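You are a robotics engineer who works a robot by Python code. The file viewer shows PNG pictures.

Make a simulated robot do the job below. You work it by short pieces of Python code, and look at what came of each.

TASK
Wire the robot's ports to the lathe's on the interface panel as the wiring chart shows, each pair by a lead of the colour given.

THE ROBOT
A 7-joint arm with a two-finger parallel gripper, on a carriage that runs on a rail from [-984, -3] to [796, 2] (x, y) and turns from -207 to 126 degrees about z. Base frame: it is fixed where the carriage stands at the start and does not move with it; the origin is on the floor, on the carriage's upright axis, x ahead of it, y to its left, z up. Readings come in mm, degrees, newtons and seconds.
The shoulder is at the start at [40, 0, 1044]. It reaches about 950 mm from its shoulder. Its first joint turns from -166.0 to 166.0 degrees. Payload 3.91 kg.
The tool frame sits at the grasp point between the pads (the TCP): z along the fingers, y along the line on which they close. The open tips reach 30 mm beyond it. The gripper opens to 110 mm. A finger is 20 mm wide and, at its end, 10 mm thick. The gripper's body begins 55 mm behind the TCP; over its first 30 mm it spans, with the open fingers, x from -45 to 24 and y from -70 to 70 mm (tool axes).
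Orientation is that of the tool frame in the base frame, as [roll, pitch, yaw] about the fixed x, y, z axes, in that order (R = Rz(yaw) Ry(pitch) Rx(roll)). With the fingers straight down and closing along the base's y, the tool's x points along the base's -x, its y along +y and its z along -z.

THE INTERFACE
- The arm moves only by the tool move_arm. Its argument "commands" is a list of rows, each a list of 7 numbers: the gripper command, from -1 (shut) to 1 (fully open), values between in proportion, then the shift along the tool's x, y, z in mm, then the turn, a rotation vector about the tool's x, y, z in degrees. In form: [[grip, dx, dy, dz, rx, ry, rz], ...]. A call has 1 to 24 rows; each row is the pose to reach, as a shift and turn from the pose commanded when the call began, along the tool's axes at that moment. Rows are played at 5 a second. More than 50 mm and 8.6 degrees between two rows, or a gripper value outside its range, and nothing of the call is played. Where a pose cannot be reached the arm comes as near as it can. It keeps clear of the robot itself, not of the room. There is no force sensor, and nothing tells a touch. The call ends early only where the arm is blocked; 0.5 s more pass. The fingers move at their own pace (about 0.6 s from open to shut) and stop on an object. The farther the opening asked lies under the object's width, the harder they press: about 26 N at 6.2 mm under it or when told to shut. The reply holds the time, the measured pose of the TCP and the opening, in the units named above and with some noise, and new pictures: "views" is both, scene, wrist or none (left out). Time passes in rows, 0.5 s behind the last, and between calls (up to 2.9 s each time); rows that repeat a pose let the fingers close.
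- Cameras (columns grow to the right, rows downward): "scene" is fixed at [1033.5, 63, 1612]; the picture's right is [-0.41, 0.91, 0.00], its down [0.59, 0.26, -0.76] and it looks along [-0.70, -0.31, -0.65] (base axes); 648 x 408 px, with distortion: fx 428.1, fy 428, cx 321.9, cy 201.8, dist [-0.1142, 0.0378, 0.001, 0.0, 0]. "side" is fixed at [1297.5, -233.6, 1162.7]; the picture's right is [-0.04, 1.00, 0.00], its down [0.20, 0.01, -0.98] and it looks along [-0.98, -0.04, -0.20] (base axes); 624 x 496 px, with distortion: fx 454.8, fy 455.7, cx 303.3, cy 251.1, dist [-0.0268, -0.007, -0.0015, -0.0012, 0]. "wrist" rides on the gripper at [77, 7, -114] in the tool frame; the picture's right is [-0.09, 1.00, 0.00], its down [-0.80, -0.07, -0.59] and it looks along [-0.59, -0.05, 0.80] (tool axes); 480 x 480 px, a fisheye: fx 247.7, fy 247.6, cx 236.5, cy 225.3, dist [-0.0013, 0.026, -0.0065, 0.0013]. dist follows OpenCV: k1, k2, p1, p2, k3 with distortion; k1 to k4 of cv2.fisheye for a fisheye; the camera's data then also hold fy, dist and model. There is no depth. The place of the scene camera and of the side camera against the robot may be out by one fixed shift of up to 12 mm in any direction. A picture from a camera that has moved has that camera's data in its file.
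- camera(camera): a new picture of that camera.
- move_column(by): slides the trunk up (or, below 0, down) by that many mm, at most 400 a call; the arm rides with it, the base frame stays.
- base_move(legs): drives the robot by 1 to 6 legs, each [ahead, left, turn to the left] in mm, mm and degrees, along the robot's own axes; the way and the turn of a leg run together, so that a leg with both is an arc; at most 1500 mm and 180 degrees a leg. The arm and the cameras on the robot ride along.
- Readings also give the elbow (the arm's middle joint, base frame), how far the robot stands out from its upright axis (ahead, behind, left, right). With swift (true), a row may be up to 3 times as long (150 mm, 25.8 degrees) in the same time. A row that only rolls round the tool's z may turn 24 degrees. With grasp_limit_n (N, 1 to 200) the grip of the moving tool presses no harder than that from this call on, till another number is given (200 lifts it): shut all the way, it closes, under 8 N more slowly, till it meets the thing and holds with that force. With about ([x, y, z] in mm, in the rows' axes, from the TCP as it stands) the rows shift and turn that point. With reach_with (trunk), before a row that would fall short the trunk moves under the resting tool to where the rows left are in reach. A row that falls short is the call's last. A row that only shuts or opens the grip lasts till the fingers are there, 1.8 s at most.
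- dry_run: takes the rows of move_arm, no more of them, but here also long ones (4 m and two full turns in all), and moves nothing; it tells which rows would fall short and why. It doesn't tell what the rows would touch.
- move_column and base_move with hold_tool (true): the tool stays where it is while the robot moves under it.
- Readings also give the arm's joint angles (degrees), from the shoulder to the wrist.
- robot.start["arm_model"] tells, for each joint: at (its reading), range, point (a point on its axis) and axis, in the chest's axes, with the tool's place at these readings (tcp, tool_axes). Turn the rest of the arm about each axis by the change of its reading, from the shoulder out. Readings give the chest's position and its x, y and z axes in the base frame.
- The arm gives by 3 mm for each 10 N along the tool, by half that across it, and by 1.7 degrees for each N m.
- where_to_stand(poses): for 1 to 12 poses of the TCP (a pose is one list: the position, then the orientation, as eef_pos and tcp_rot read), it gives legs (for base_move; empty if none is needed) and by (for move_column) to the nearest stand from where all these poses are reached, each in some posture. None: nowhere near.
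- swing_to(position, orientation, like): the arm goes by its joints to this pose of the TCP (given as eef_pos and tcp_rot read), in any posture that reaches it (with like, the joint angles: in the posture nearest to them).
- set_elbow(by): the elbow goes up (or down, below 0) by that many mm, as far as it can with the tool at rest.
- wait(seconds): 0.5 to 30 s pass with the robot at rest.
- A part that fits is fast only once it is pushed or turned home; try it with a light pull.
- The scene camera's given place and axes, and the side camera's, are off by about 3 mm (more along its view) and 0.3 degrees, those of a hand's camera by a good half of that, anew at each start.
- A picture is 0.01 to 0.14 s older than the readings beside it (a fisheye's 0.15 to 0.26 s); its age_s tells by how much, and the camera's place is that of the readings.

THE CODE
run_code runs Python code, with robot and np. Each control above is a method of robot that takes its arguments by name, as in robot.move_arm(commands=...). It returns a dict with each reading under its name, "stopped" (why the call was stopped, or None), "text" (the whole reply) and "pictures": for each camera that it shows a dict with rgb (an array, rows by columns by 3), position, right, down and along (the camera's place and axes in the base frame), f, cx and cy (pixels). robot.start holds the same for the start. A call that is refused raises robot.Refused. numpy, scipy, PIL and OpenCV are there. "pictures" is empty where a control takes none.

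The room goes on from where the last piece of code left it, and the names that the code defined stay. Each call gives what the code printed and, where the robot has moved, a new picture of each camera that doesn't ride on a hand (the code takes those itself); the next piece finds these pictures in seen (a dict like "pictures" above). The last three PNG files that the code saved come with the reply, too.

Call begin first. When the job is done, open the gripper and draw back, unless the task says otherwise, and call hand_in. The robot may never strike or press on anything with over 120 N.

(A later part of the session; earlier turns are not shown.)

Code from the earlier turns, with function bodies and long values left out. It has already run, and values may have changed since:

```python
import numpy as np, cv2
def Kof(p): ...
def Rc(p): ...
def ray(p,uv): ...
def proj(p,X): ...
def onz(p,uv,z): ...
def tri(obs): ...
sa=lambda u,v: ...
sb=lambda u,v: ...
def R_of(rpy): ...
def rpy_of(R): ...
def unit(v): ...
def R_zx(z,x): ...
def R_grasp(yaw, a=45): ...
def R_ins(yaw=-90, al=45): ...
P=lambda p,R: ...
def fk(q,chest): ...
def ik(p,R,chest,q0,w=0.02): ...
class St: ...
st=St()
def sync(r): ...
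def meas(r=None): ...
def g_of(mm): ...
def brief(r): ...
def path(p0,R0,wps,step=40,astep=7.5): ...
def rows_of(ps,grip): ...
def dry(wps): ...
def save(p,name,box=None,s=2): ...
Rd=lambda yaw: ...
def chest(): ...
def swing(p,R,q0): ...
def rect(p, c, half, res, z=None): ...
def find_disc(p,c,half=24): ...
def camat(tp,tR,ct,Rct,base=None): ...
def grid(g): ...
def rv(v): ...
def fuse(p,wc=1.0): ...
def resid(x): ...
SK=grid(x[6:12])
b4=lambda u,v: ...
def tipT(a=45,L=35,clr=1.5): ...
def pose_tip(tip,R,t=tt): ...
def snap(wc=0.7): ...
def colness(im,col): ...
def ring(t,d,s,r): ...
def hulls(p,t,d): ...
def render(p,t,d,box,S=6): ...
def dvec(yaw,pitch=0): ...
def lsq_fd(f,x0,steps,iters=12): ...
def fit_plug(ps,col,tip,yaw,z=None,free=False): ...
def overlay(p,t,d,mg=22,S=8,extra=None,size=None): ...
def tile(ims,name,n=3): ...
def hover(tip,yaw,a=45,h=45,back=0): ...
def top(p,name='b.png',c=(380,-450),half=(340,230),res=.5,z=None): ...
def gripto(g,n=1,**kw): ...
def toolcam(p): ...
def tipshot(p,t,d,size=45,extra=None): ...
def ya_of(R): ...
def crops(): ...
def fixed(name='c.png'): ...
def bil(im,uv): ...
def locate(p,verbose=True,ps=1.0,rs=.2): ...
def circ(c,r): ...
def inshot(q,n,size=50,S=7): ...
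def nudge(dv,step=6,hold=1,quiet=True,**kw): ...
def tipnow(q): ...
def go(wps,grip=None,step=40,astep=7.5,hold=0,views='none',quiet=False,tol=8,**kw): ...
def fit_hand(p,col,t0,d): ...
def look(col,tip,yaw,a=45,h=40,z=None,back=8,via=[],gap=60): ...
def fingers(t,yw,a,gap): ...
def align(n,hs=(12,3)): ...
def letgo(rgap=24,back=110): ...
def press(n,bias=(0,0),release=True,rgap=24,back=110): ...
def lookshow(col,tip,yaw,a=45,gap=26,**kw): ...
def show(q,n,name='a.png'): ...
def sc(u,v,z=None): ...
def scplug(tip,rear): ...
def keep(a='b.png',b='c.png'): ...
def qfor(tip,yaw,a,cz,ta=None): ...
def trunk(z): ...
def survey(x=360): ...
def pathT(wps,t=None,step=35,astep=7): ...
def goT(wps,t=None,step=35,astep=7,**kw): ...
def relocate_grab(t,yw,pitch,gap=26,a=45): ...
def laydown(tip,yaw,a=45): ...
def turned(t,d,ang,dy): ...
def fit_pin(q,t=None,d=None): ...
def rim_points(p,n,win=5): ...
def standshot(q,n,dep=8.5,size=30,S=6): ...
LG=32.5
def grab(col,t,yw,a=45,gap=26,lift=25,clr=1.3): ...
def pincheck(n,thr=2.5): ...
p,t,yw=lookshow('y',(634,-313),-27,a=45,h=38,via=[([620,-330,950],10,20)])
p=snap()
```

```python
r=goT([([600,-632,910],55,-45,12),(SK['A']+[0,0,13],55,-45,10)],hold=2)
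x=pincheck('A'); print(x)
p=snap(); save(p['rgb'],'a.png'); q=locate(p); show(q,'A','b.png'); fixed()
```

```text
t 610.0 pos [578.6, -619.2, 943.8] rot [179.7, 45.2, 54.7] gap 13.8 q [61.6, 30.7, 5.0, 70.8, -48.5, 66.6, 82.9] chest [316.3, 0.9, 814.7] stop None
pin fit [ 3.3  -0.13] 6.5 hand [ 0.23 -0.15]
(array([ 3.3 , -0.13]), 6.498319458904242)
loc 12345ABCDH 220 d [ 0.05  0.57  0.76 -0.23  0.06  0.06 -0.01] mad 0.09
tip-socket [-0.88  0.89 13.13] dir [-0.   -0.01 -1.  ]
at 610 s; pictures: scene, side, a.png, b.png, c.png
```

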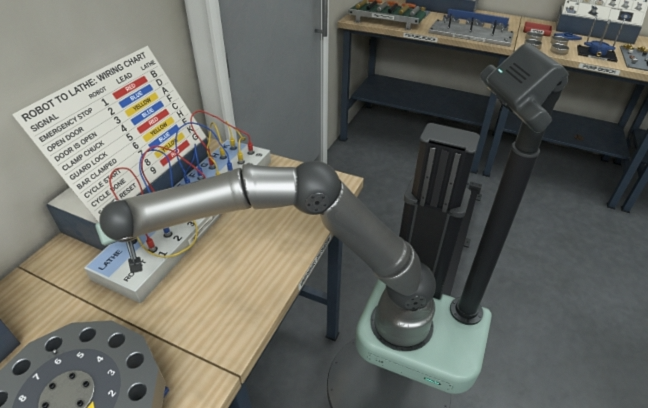

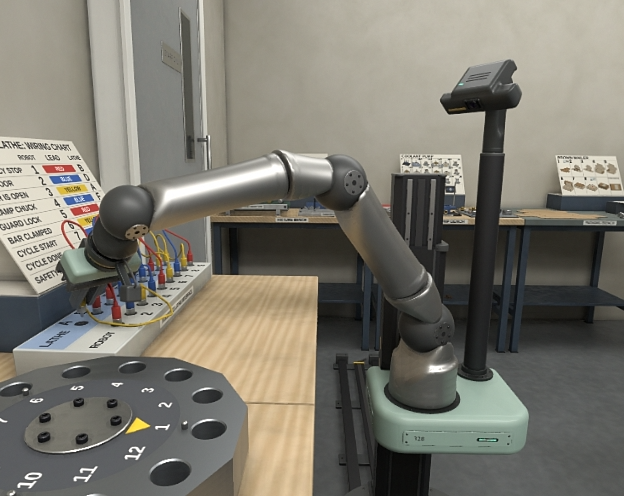

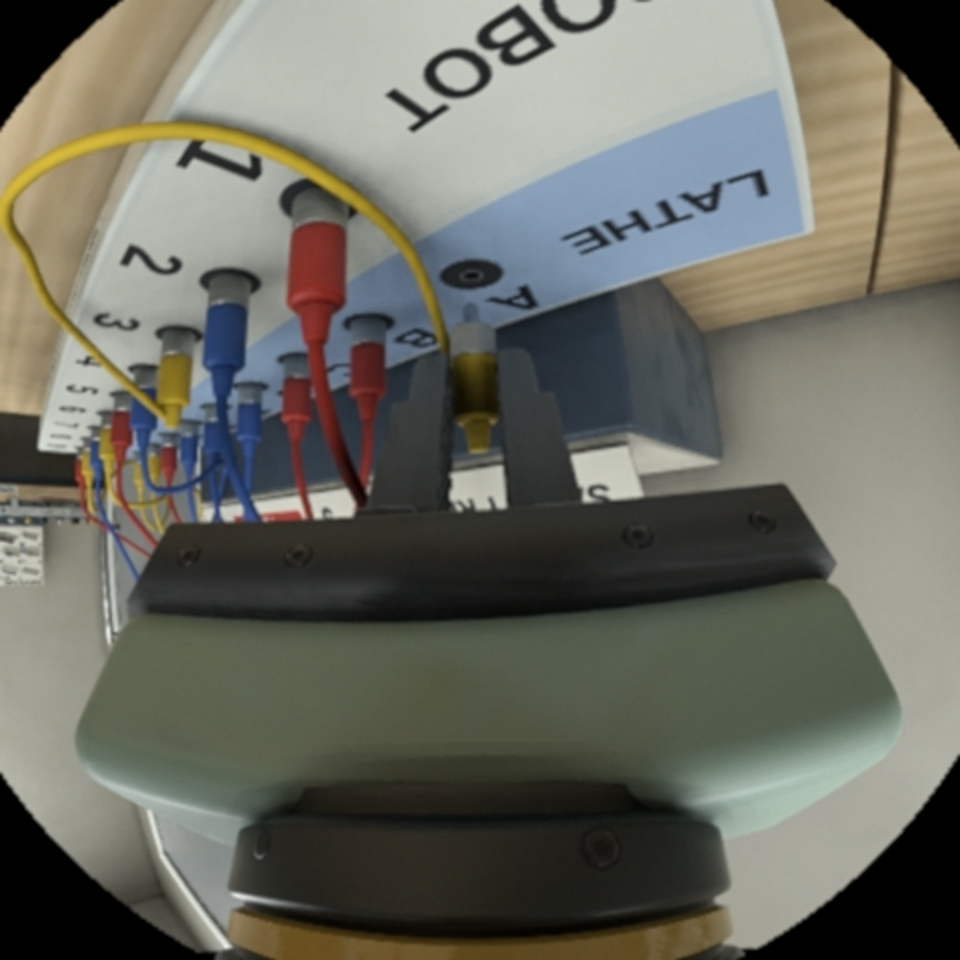

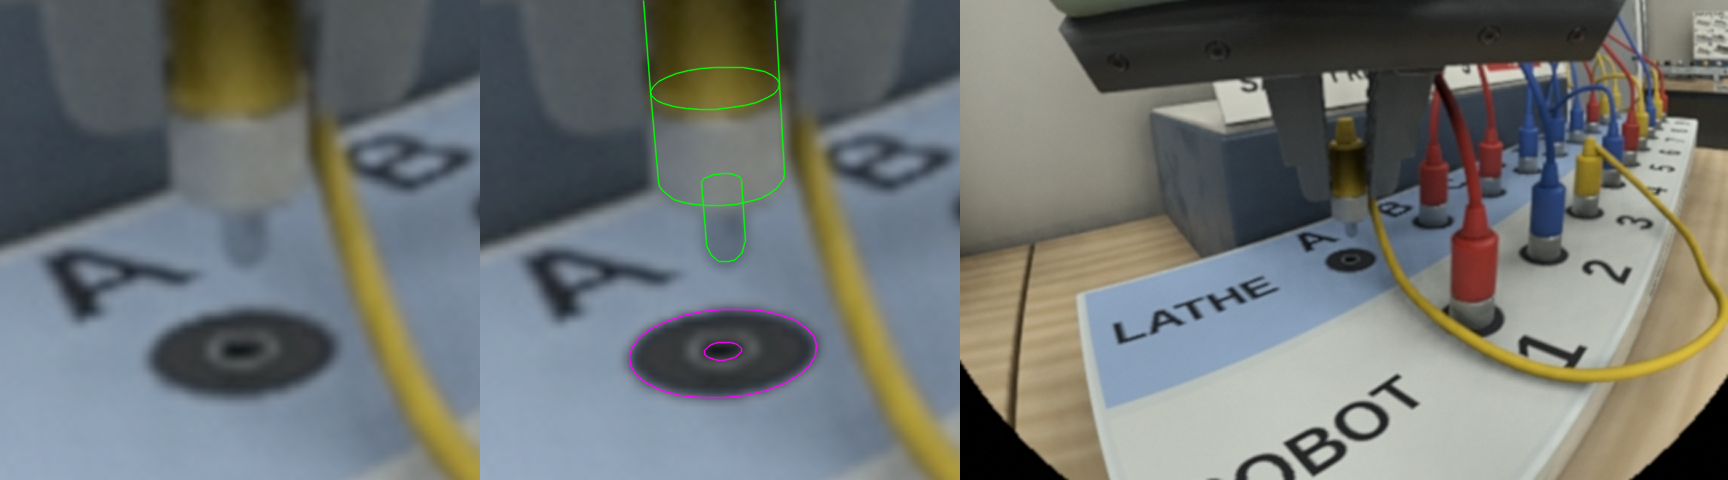

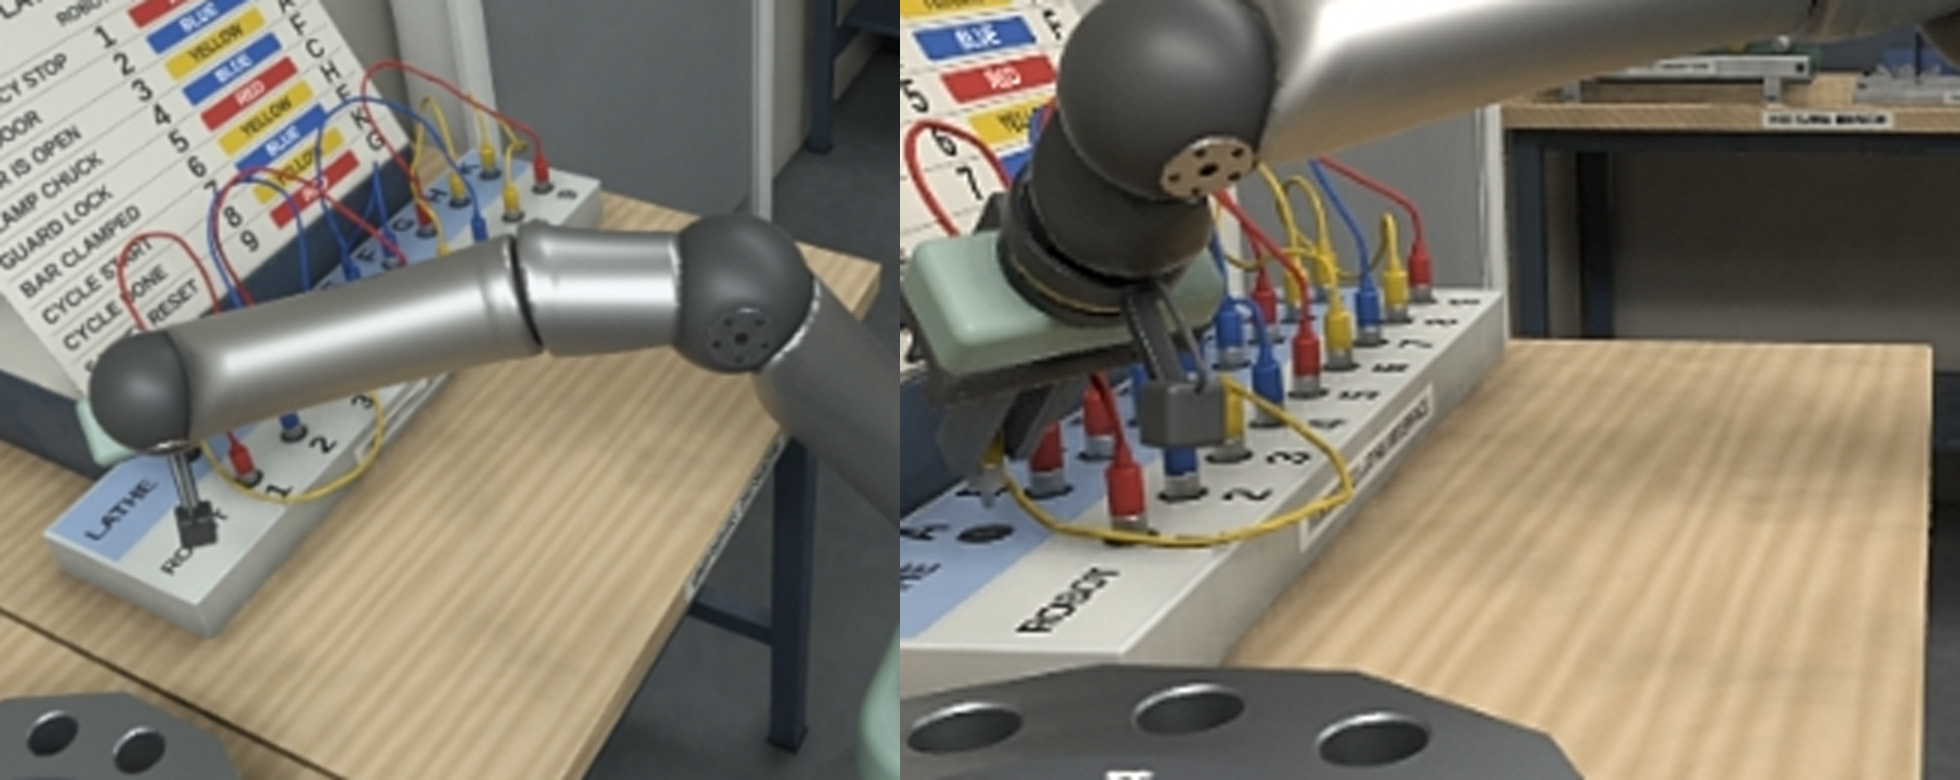

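```python
for i in range(2): print(pincheck('A'))
print(turned(st.tt,st.dt,2,0), st.tt, st.dt, st.R@(turned(st.tt,st.dt,2,0)[0]-st.tt))
q=align('A',(9,3.5)); show(q,'A','b.png')
```

```text
pin fit [ 3.15 -0.15] 6.2 hand [ 0.24 -0.12]
(array([ 3.15, -0.15]), 6.1806211703429685)
pin fit [ 3.18 -0.12] 6.0 hand [ 0.25 -0.18]
(array([ 3.18, -0.12]), 5.998333540786644)
(array([17.62,  0.  , 48.14]), array([0.73, 0.  , 0.68])) [16.79  0.   48.99] [0.7  0.   0.71] [0.68 0.97 0.02]
loc 12345ABCD 161 d [-0.1   0.47  0.96 -0.19  0.08  0.01  0.04] mad 0.08
hand fit now [-0.22 -0.18]
tip-socket [-0.35 -0.44  4.06] dir [-0.   -0.01 -1.  ]
at 611 s; pictures: scene, side, b.png
```

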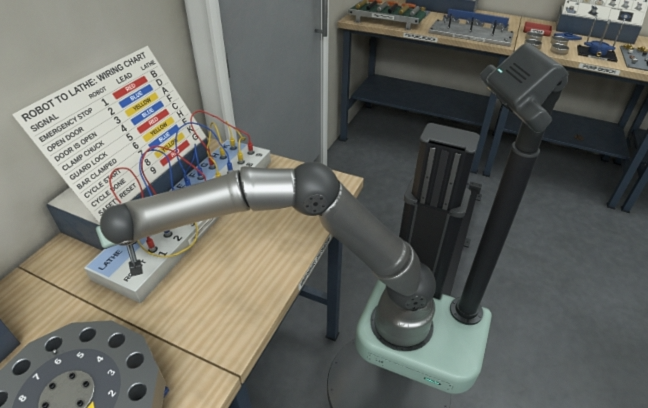

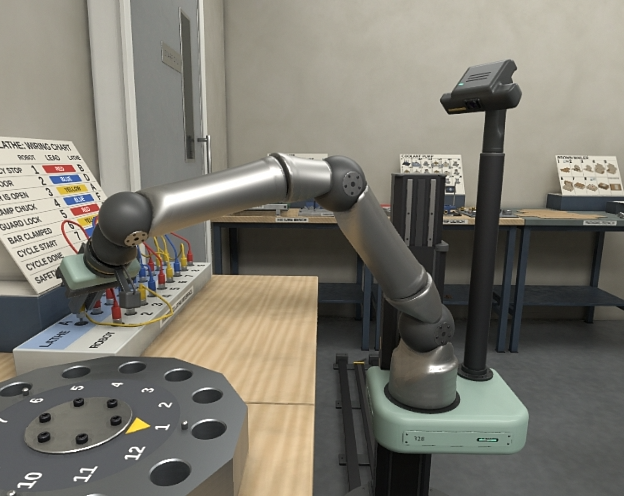

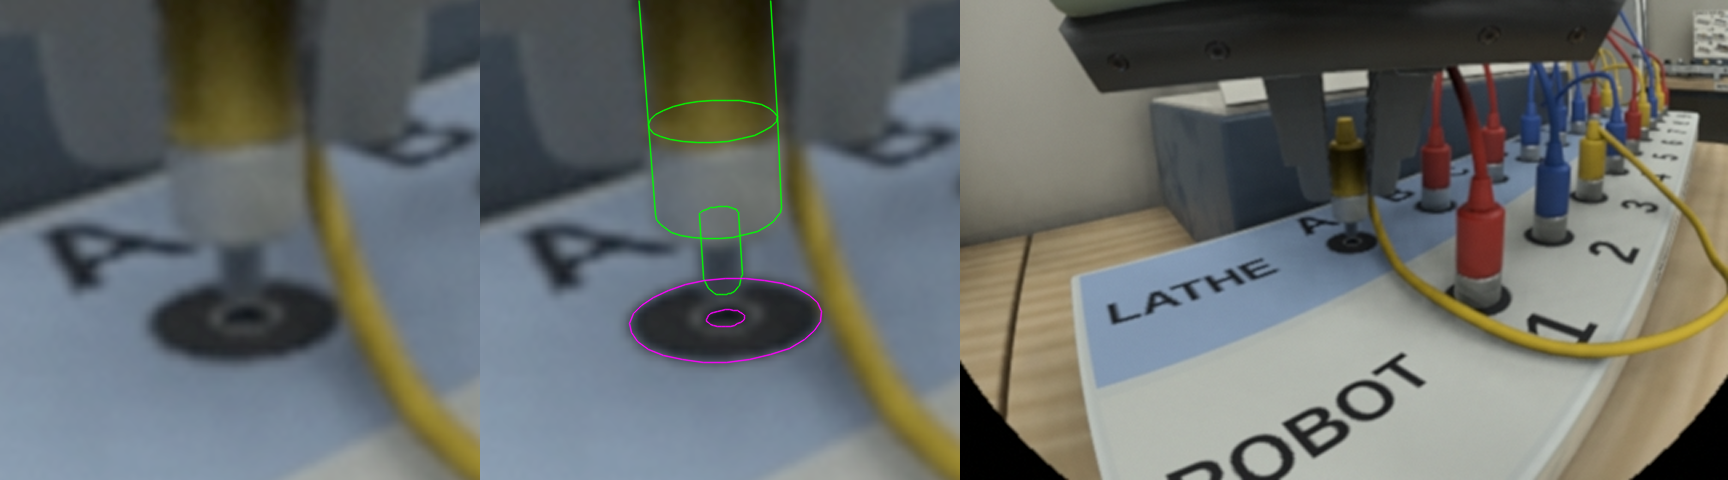

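```python
st.tt,st.dt=turned(st.tt,st.dt,2.9,-0.13)
ln=np.degrees(np.arctan2(st.dt[0],st.dt[2])); print(ln)
goT([(SK['A']+[0,0,7],55,-ln,6)],hold=2)
q=align('A',(5,3.5)); show(q,'A','b.png')
```

```text
47.70807780454724
t 612.1 pos [580.1, -620.4, 937.4] rot [179.8, 47.7, 54.8] gap 13.8 q [60.1, 30.8, 3.6, 72.6, -51.2, 65.2, 85.8] chest [316.3, 0.9, 814.7] stop None
loc 1234ABC 140 d [ 0.51  0.82  0.14 -0.2   0.03  0.   -0.03] mad 0.09
hand fit now [-0.29 -0.45]
tip-socket [0.21 0.05 4.12] dir [-0. -0. -1.]
at 614 s; pictures: scene, side, b.png
```

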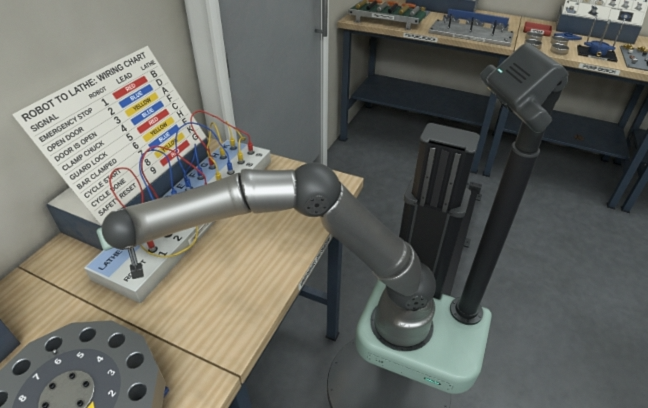

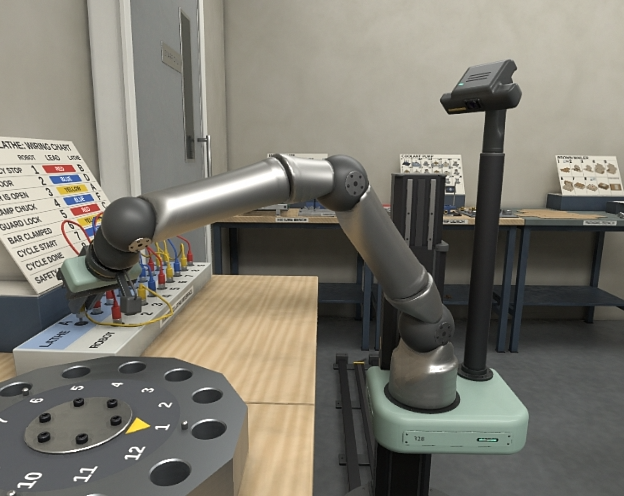

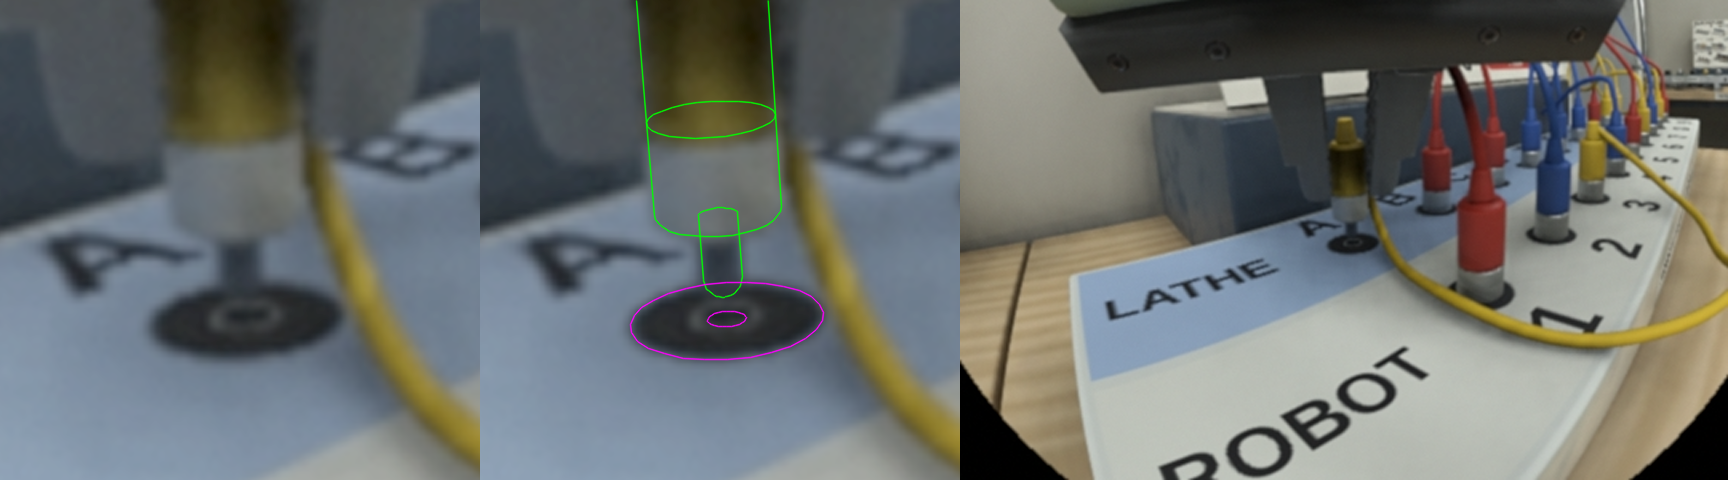

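```python
ok=press('A',back=120); print(ok); fixed()
```

```text
cmd -6.5 tip [ 0.22  0.45 -2.26] hand [-0.32 -0.52] rot [-0.64  0.02 -0.02] 13.8
cmd -17.0 tip [-0.31 -0.   -8.01] hand [-0.3  -0.53] rot [-1.19  0.08 -0.02] 13.8
cmd -19.5 tip [ 0.03  0.1  -7.98] hand [-0.2  -0.52] rot [-1.46  0.21  0.01] 13.8
cmd -6.0 tip [-0.09  0.11 -8.  ] hand [-0.18 -0.47] rot [-0.37  0.1   0.01] 13.8
SEATED A
True
at 622 s; pictures: scene, side, b.png, c.png
```

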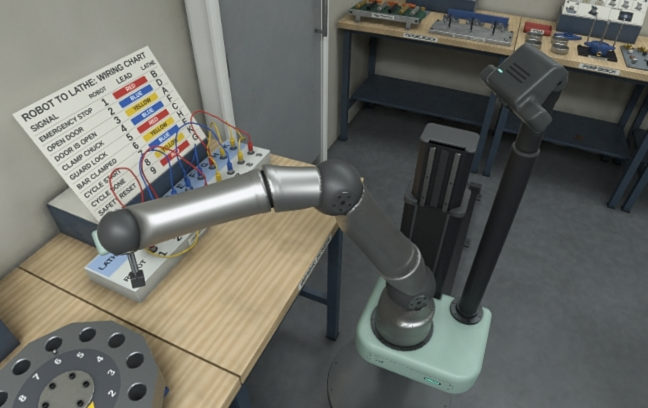

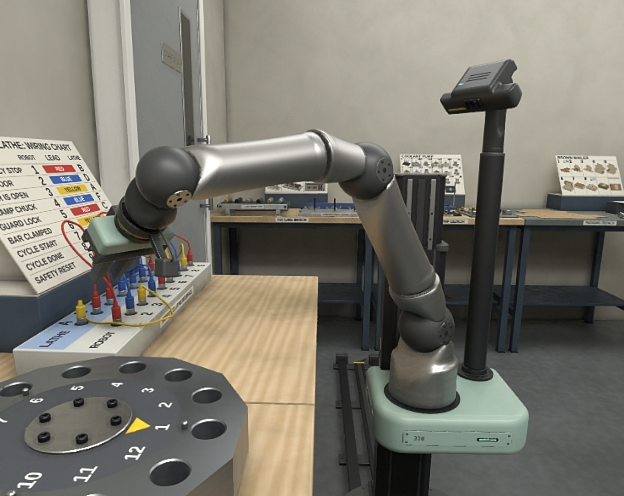

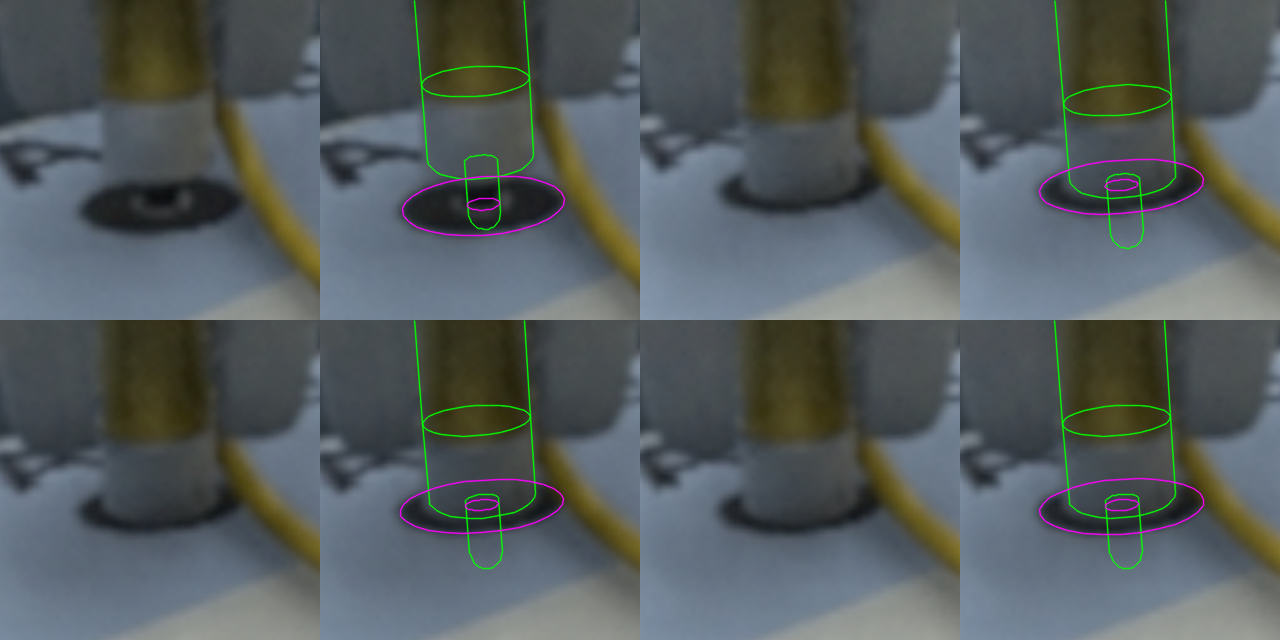

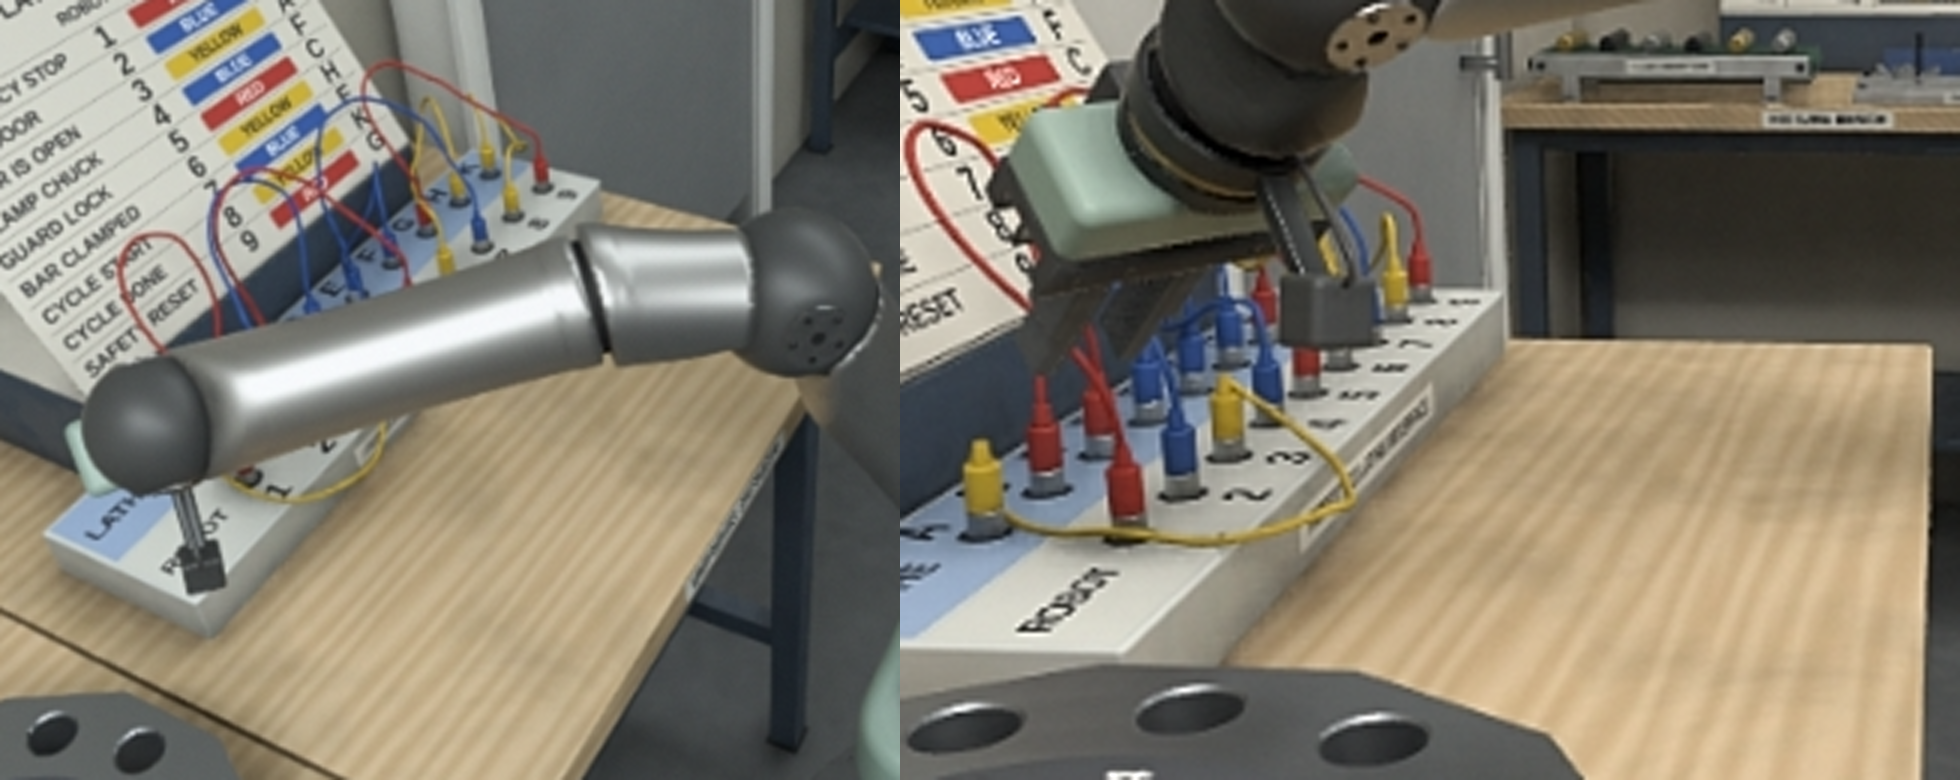

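```python
st.tt,st.dt=tipT(45,LG,1.3)
goT([([620,-490,975],65,-45),([540,-490,950],90,-45)],hold=2,grip=g_of(100),quiet=True)
Q={}
for x in (540,430,320,200,130):
    goT([([x,-495,950],90,-45)],hold=2,quiet=True)
    Q[x]=locate(snap())
def best(n): return min(Q,key=lambda x:abs(x-SK[n][0]))
tile([standshot(Q[best(n)],n) for n in '123456789'],'a.png',9)
tile([cv2.resize(Q[x]['rgb'][70:260,40:440],None,fx=2.3,fy=2.3,interpolation=cv2.INTER_CUBIC)[::-1,::-1].copy() for x in (540,430,320,200)],'b.png',2)
print(list(SK))
```

```text
loc 12345678BCD 300 d [-0.01  1.43 -0.09 -0.21 -0.07 -0.01  0.03] mad 0.09
loc 123456789ABCDEFG 393 d [-0.41 -0.26 -0.63 -0.26 -0.08  0.09  0.02] mad 0.07
loc 123456789BCDEFGHK 439 d [-0.02 -0.4  -0.91 -0.25 -0.09  0.13  0.02] mad 0.08
loc 23456789ADEFGHK 387 d [ 0.89 -0.46 -0.41 -0.3  -0.11  0.13  0.03] mad 0.07
loc 3456789EFGHK 323 d [ 0.56 -0.16 -0.57 -0.2  -0.12  0.14  0.03] mad 0.07
['1', '2', '3', '4', '5', '6', '7', '8', '9', 'A', 'B', 'C', 'D', 'E', 'F', 'G', 'H', 'K']
at 630 s; pictures: scene, side, a.png, b.png
```

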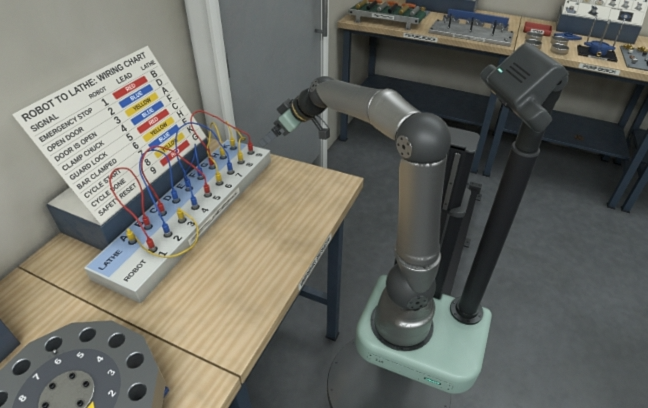

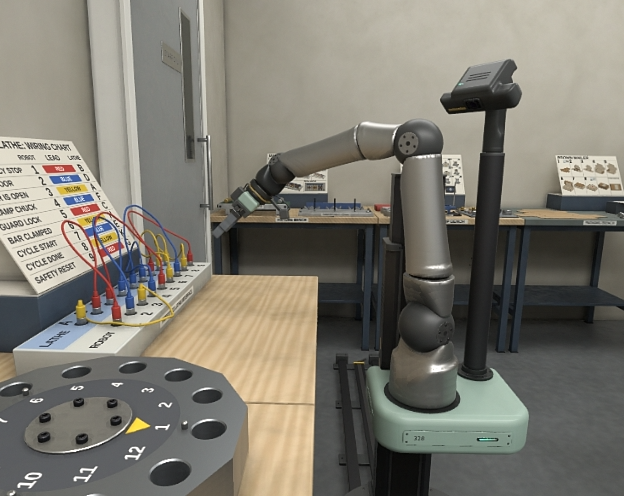

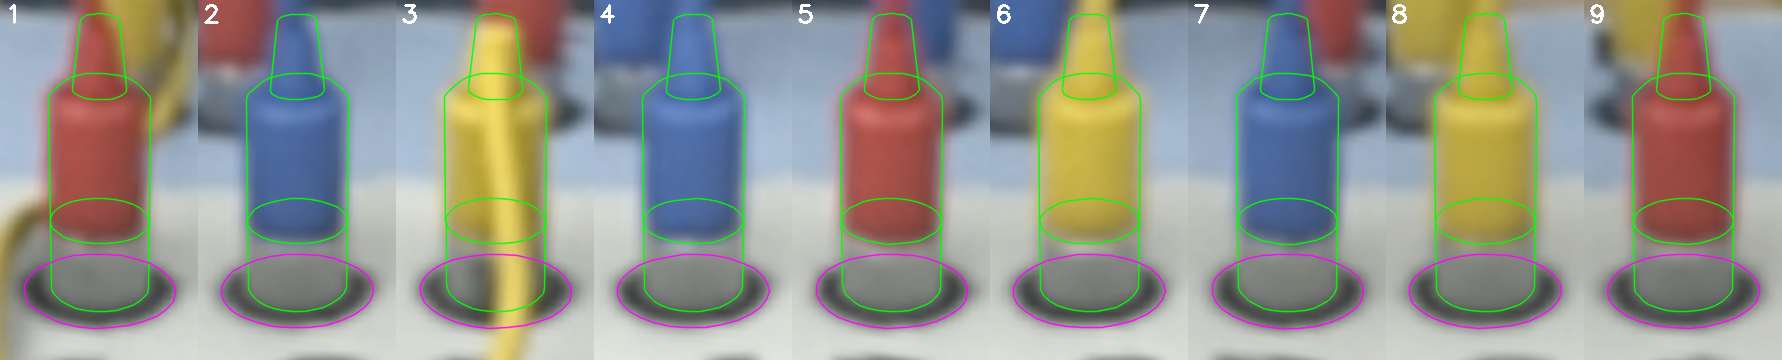

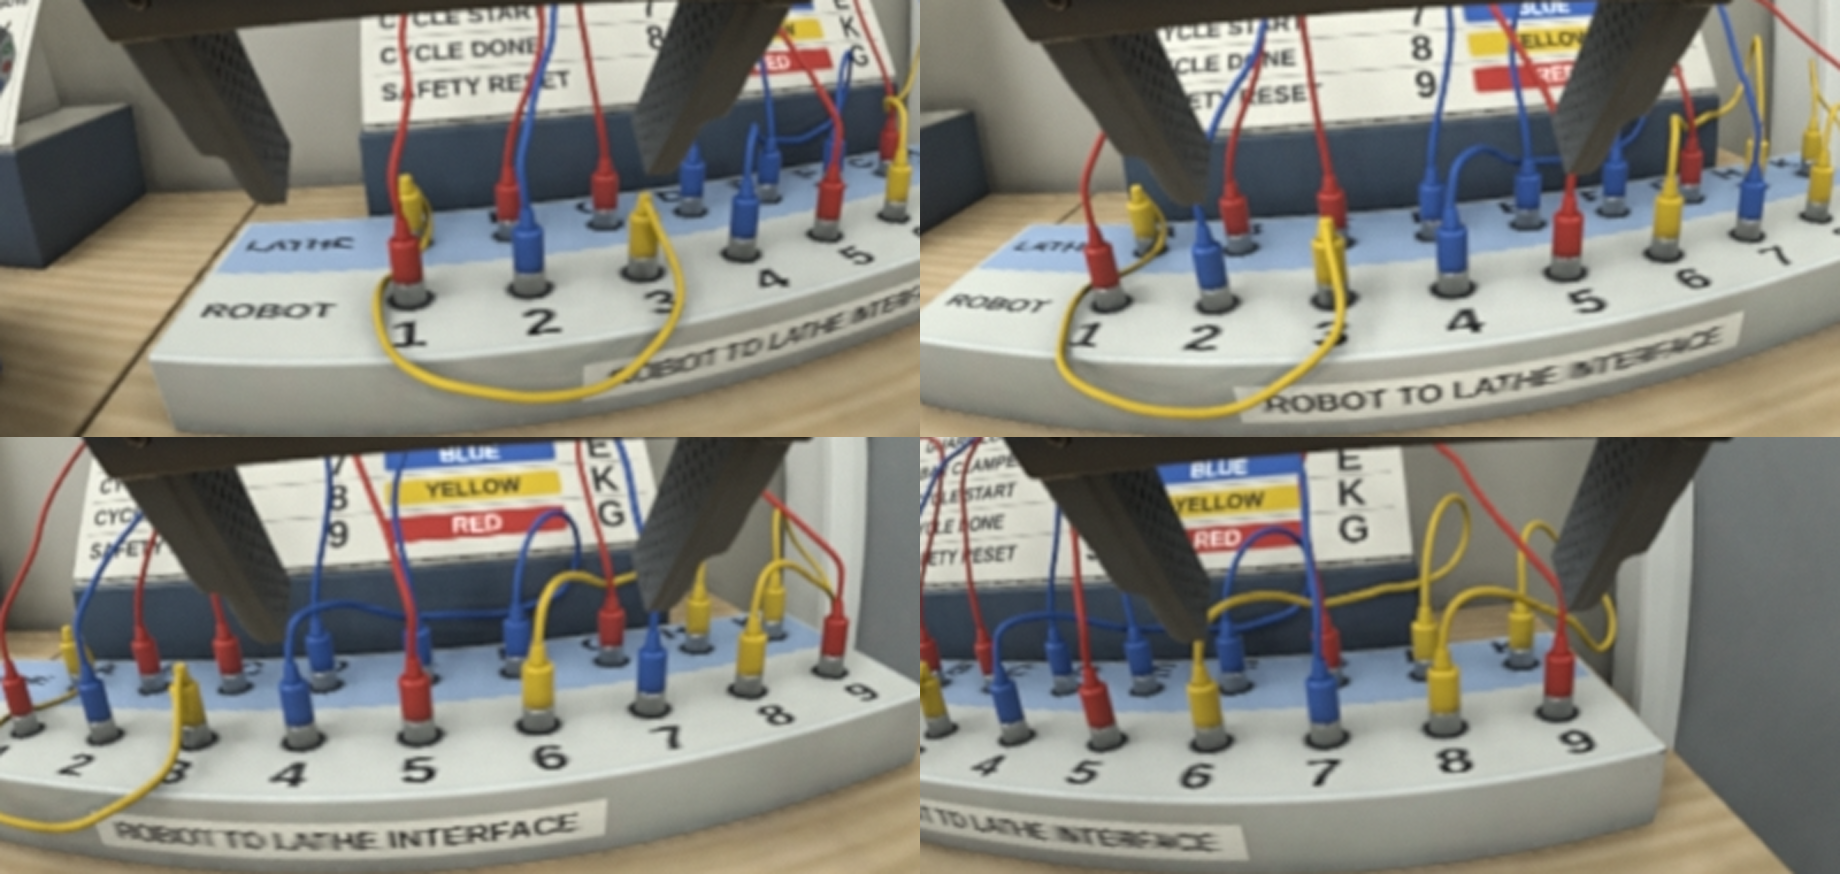

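```python
def best2(n,off): return min(Q,key=lambda x:abs(abs(x-SK[n][0])-off))
tile([standshot(Q[best2(n,70)],n) for n in 'ABCDEFGHK']+[standshot(Q[best2(n,130)],n) for n in 'ABCDEFGHK'],'a.png',9)
```

```text
at 630 s; pictures: a.png
```

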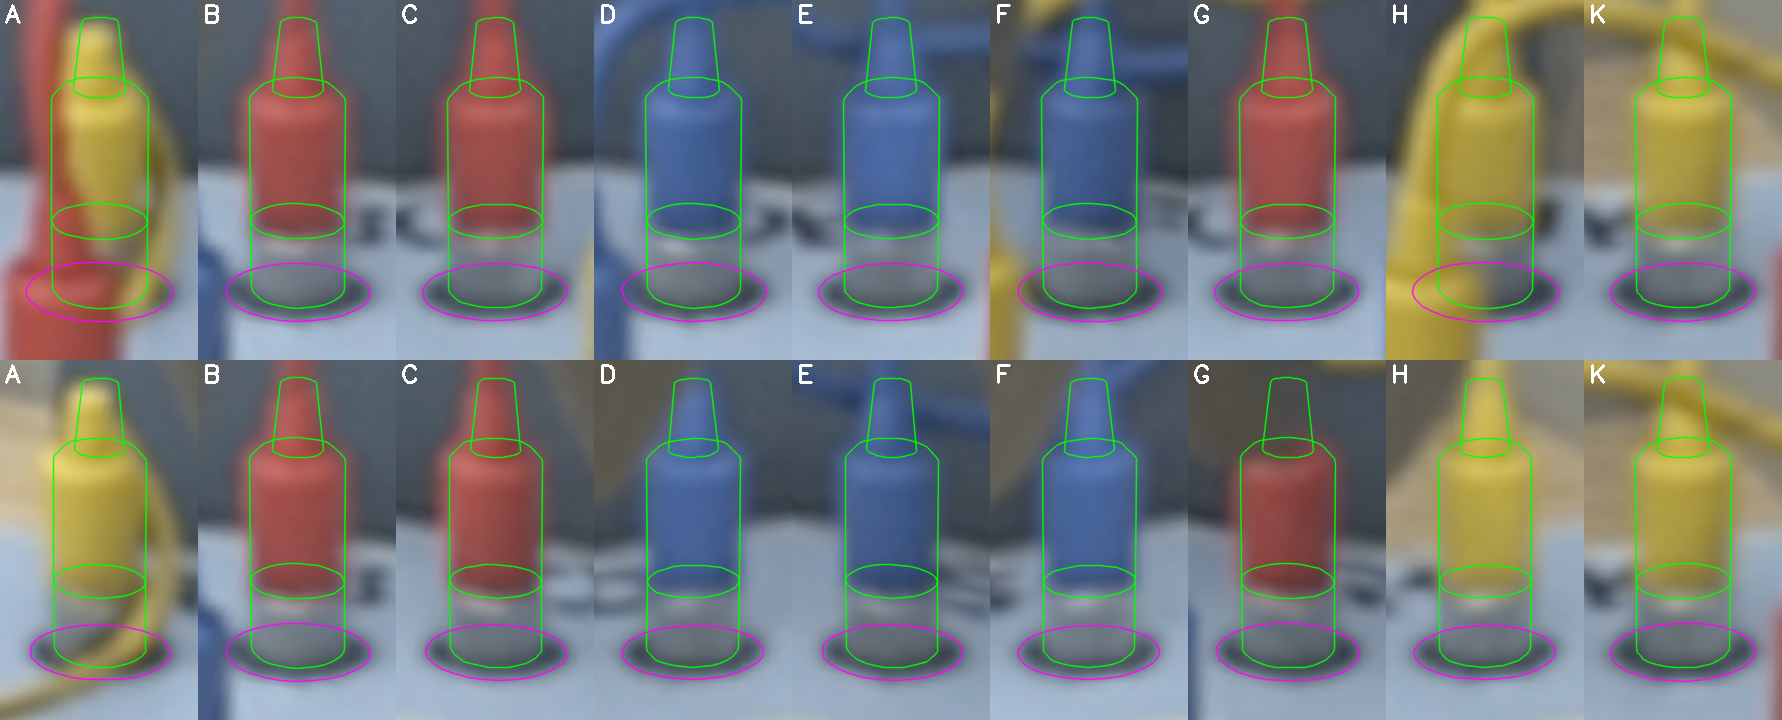

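```python
goT([([400,-480,965],90,-45),([600,-490,960],70,-45),([630,-570,935],50,-45)],hold=2,quiet=True,grip=g_of(70))
qa=locate(snap())
goT([([625,-590,925],40,-50,15)],hold=2,quiet=True)
qb=locate(snap())
tile([standshot(q_,n,S=9) for q_ in (qa,qb) for n in 'AB1'],'a.png',6)
save(qb['rgb'],'b.png')
```

```text
loc 2345ABC 159 d [ 1.14  0.37 -1.17 -0.01  0.05  0.03 -0.04] mad 0.09
loc 234ABCD 146 d [ 0.26  0.24 -0.66 -0.05 -0.03 -0.08 -0.04] mad 0.09
at 635 s; pictures: scene, side, a.png, b.png
```

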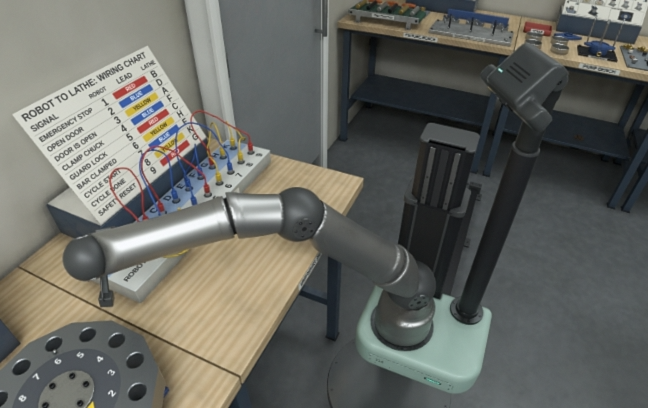

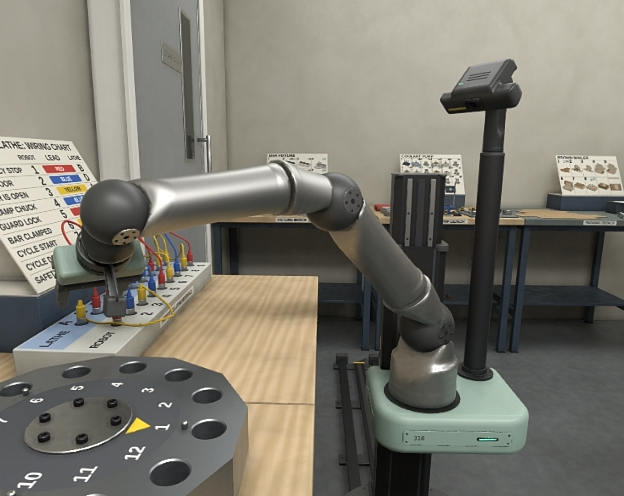

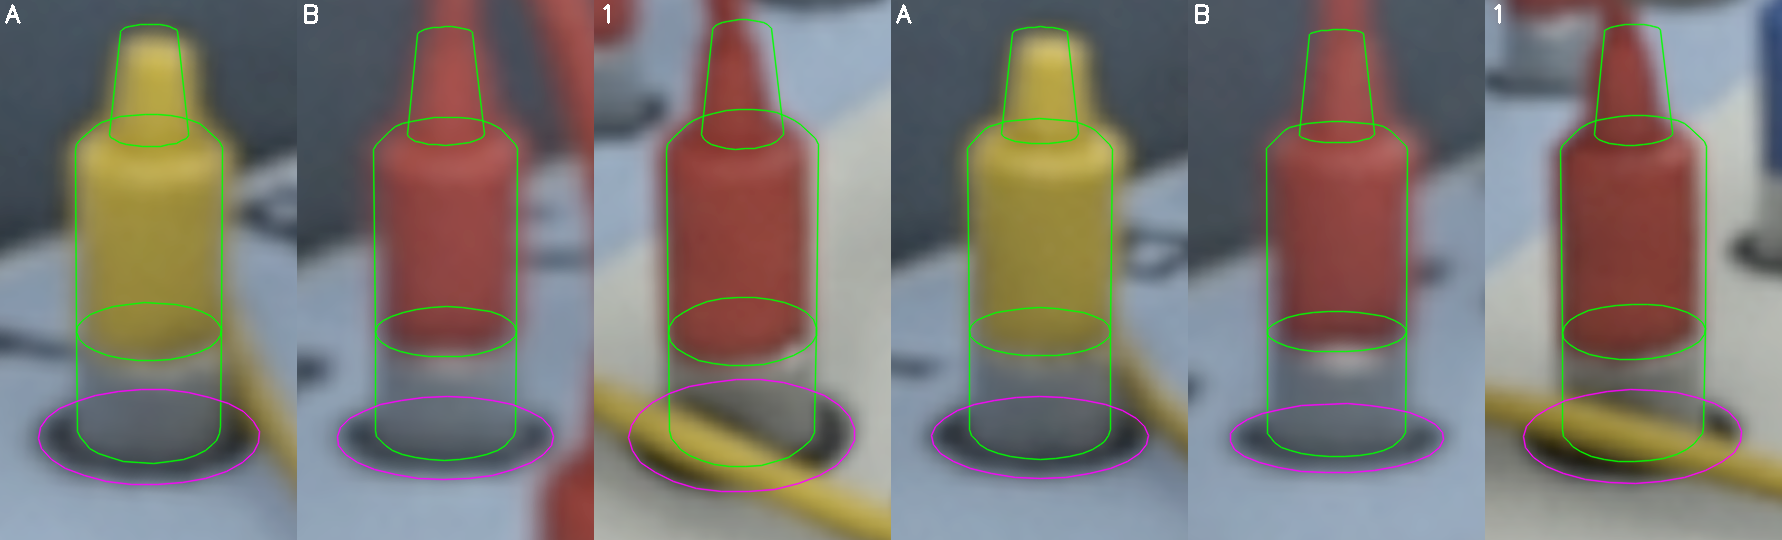

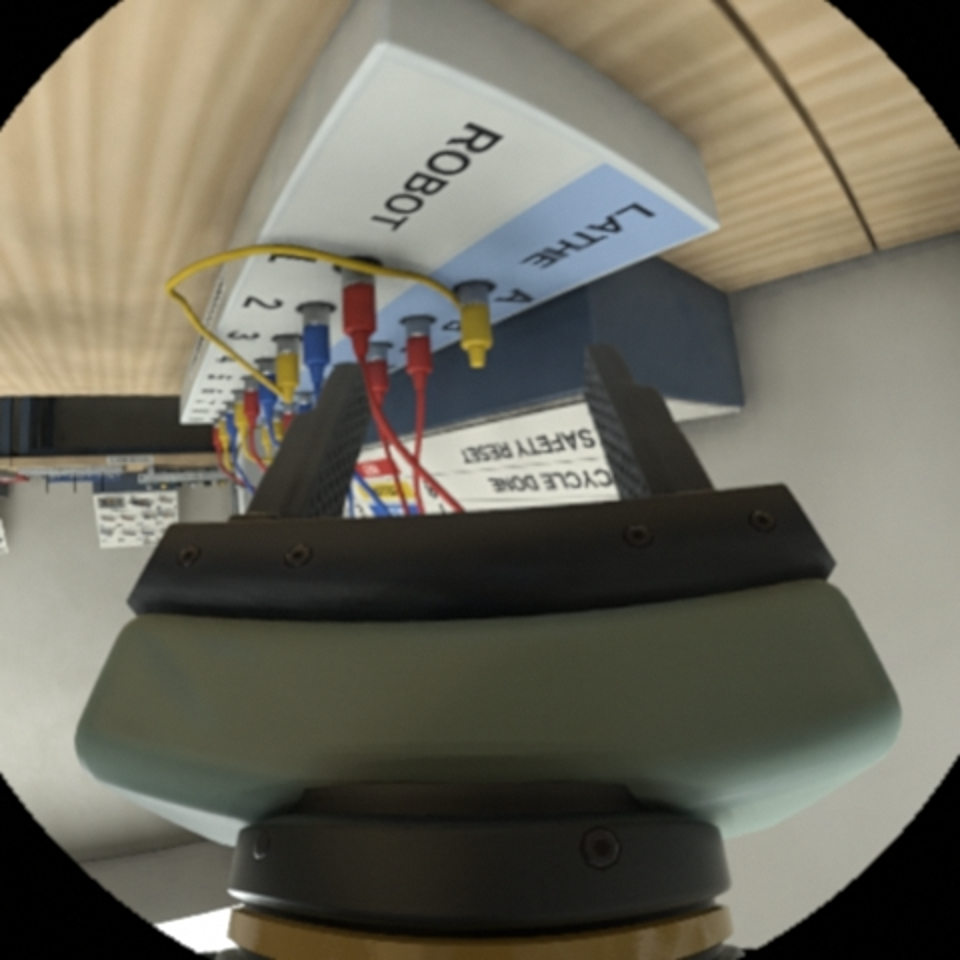

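```python
goT([([630,-560,960],55,-45),([590,-470,1000],75,-45),([400,-440,1060],90,-55)],hold=3,grip=1,quiet=True)
p=snap(); save(p['rgb'][::-1,::-1].copy(),'a.png')
goT([([400,-380,1060],90,-25)],hold=2,grip=1)
robot.wait(seconds=3); fixed()
```

```text
t 639.9 pos [401.0, -373.7, 1110.7] rot [-179.8, 25.2, 90.3] gap 110.2 q [76.7, -14.0, -3.2, 93.3, -5.2, 75.9, 9.8] chest [317.0, 0.4, 814.0] stop None
at 643 s; pictures: scene, side, a.png, c.png
```

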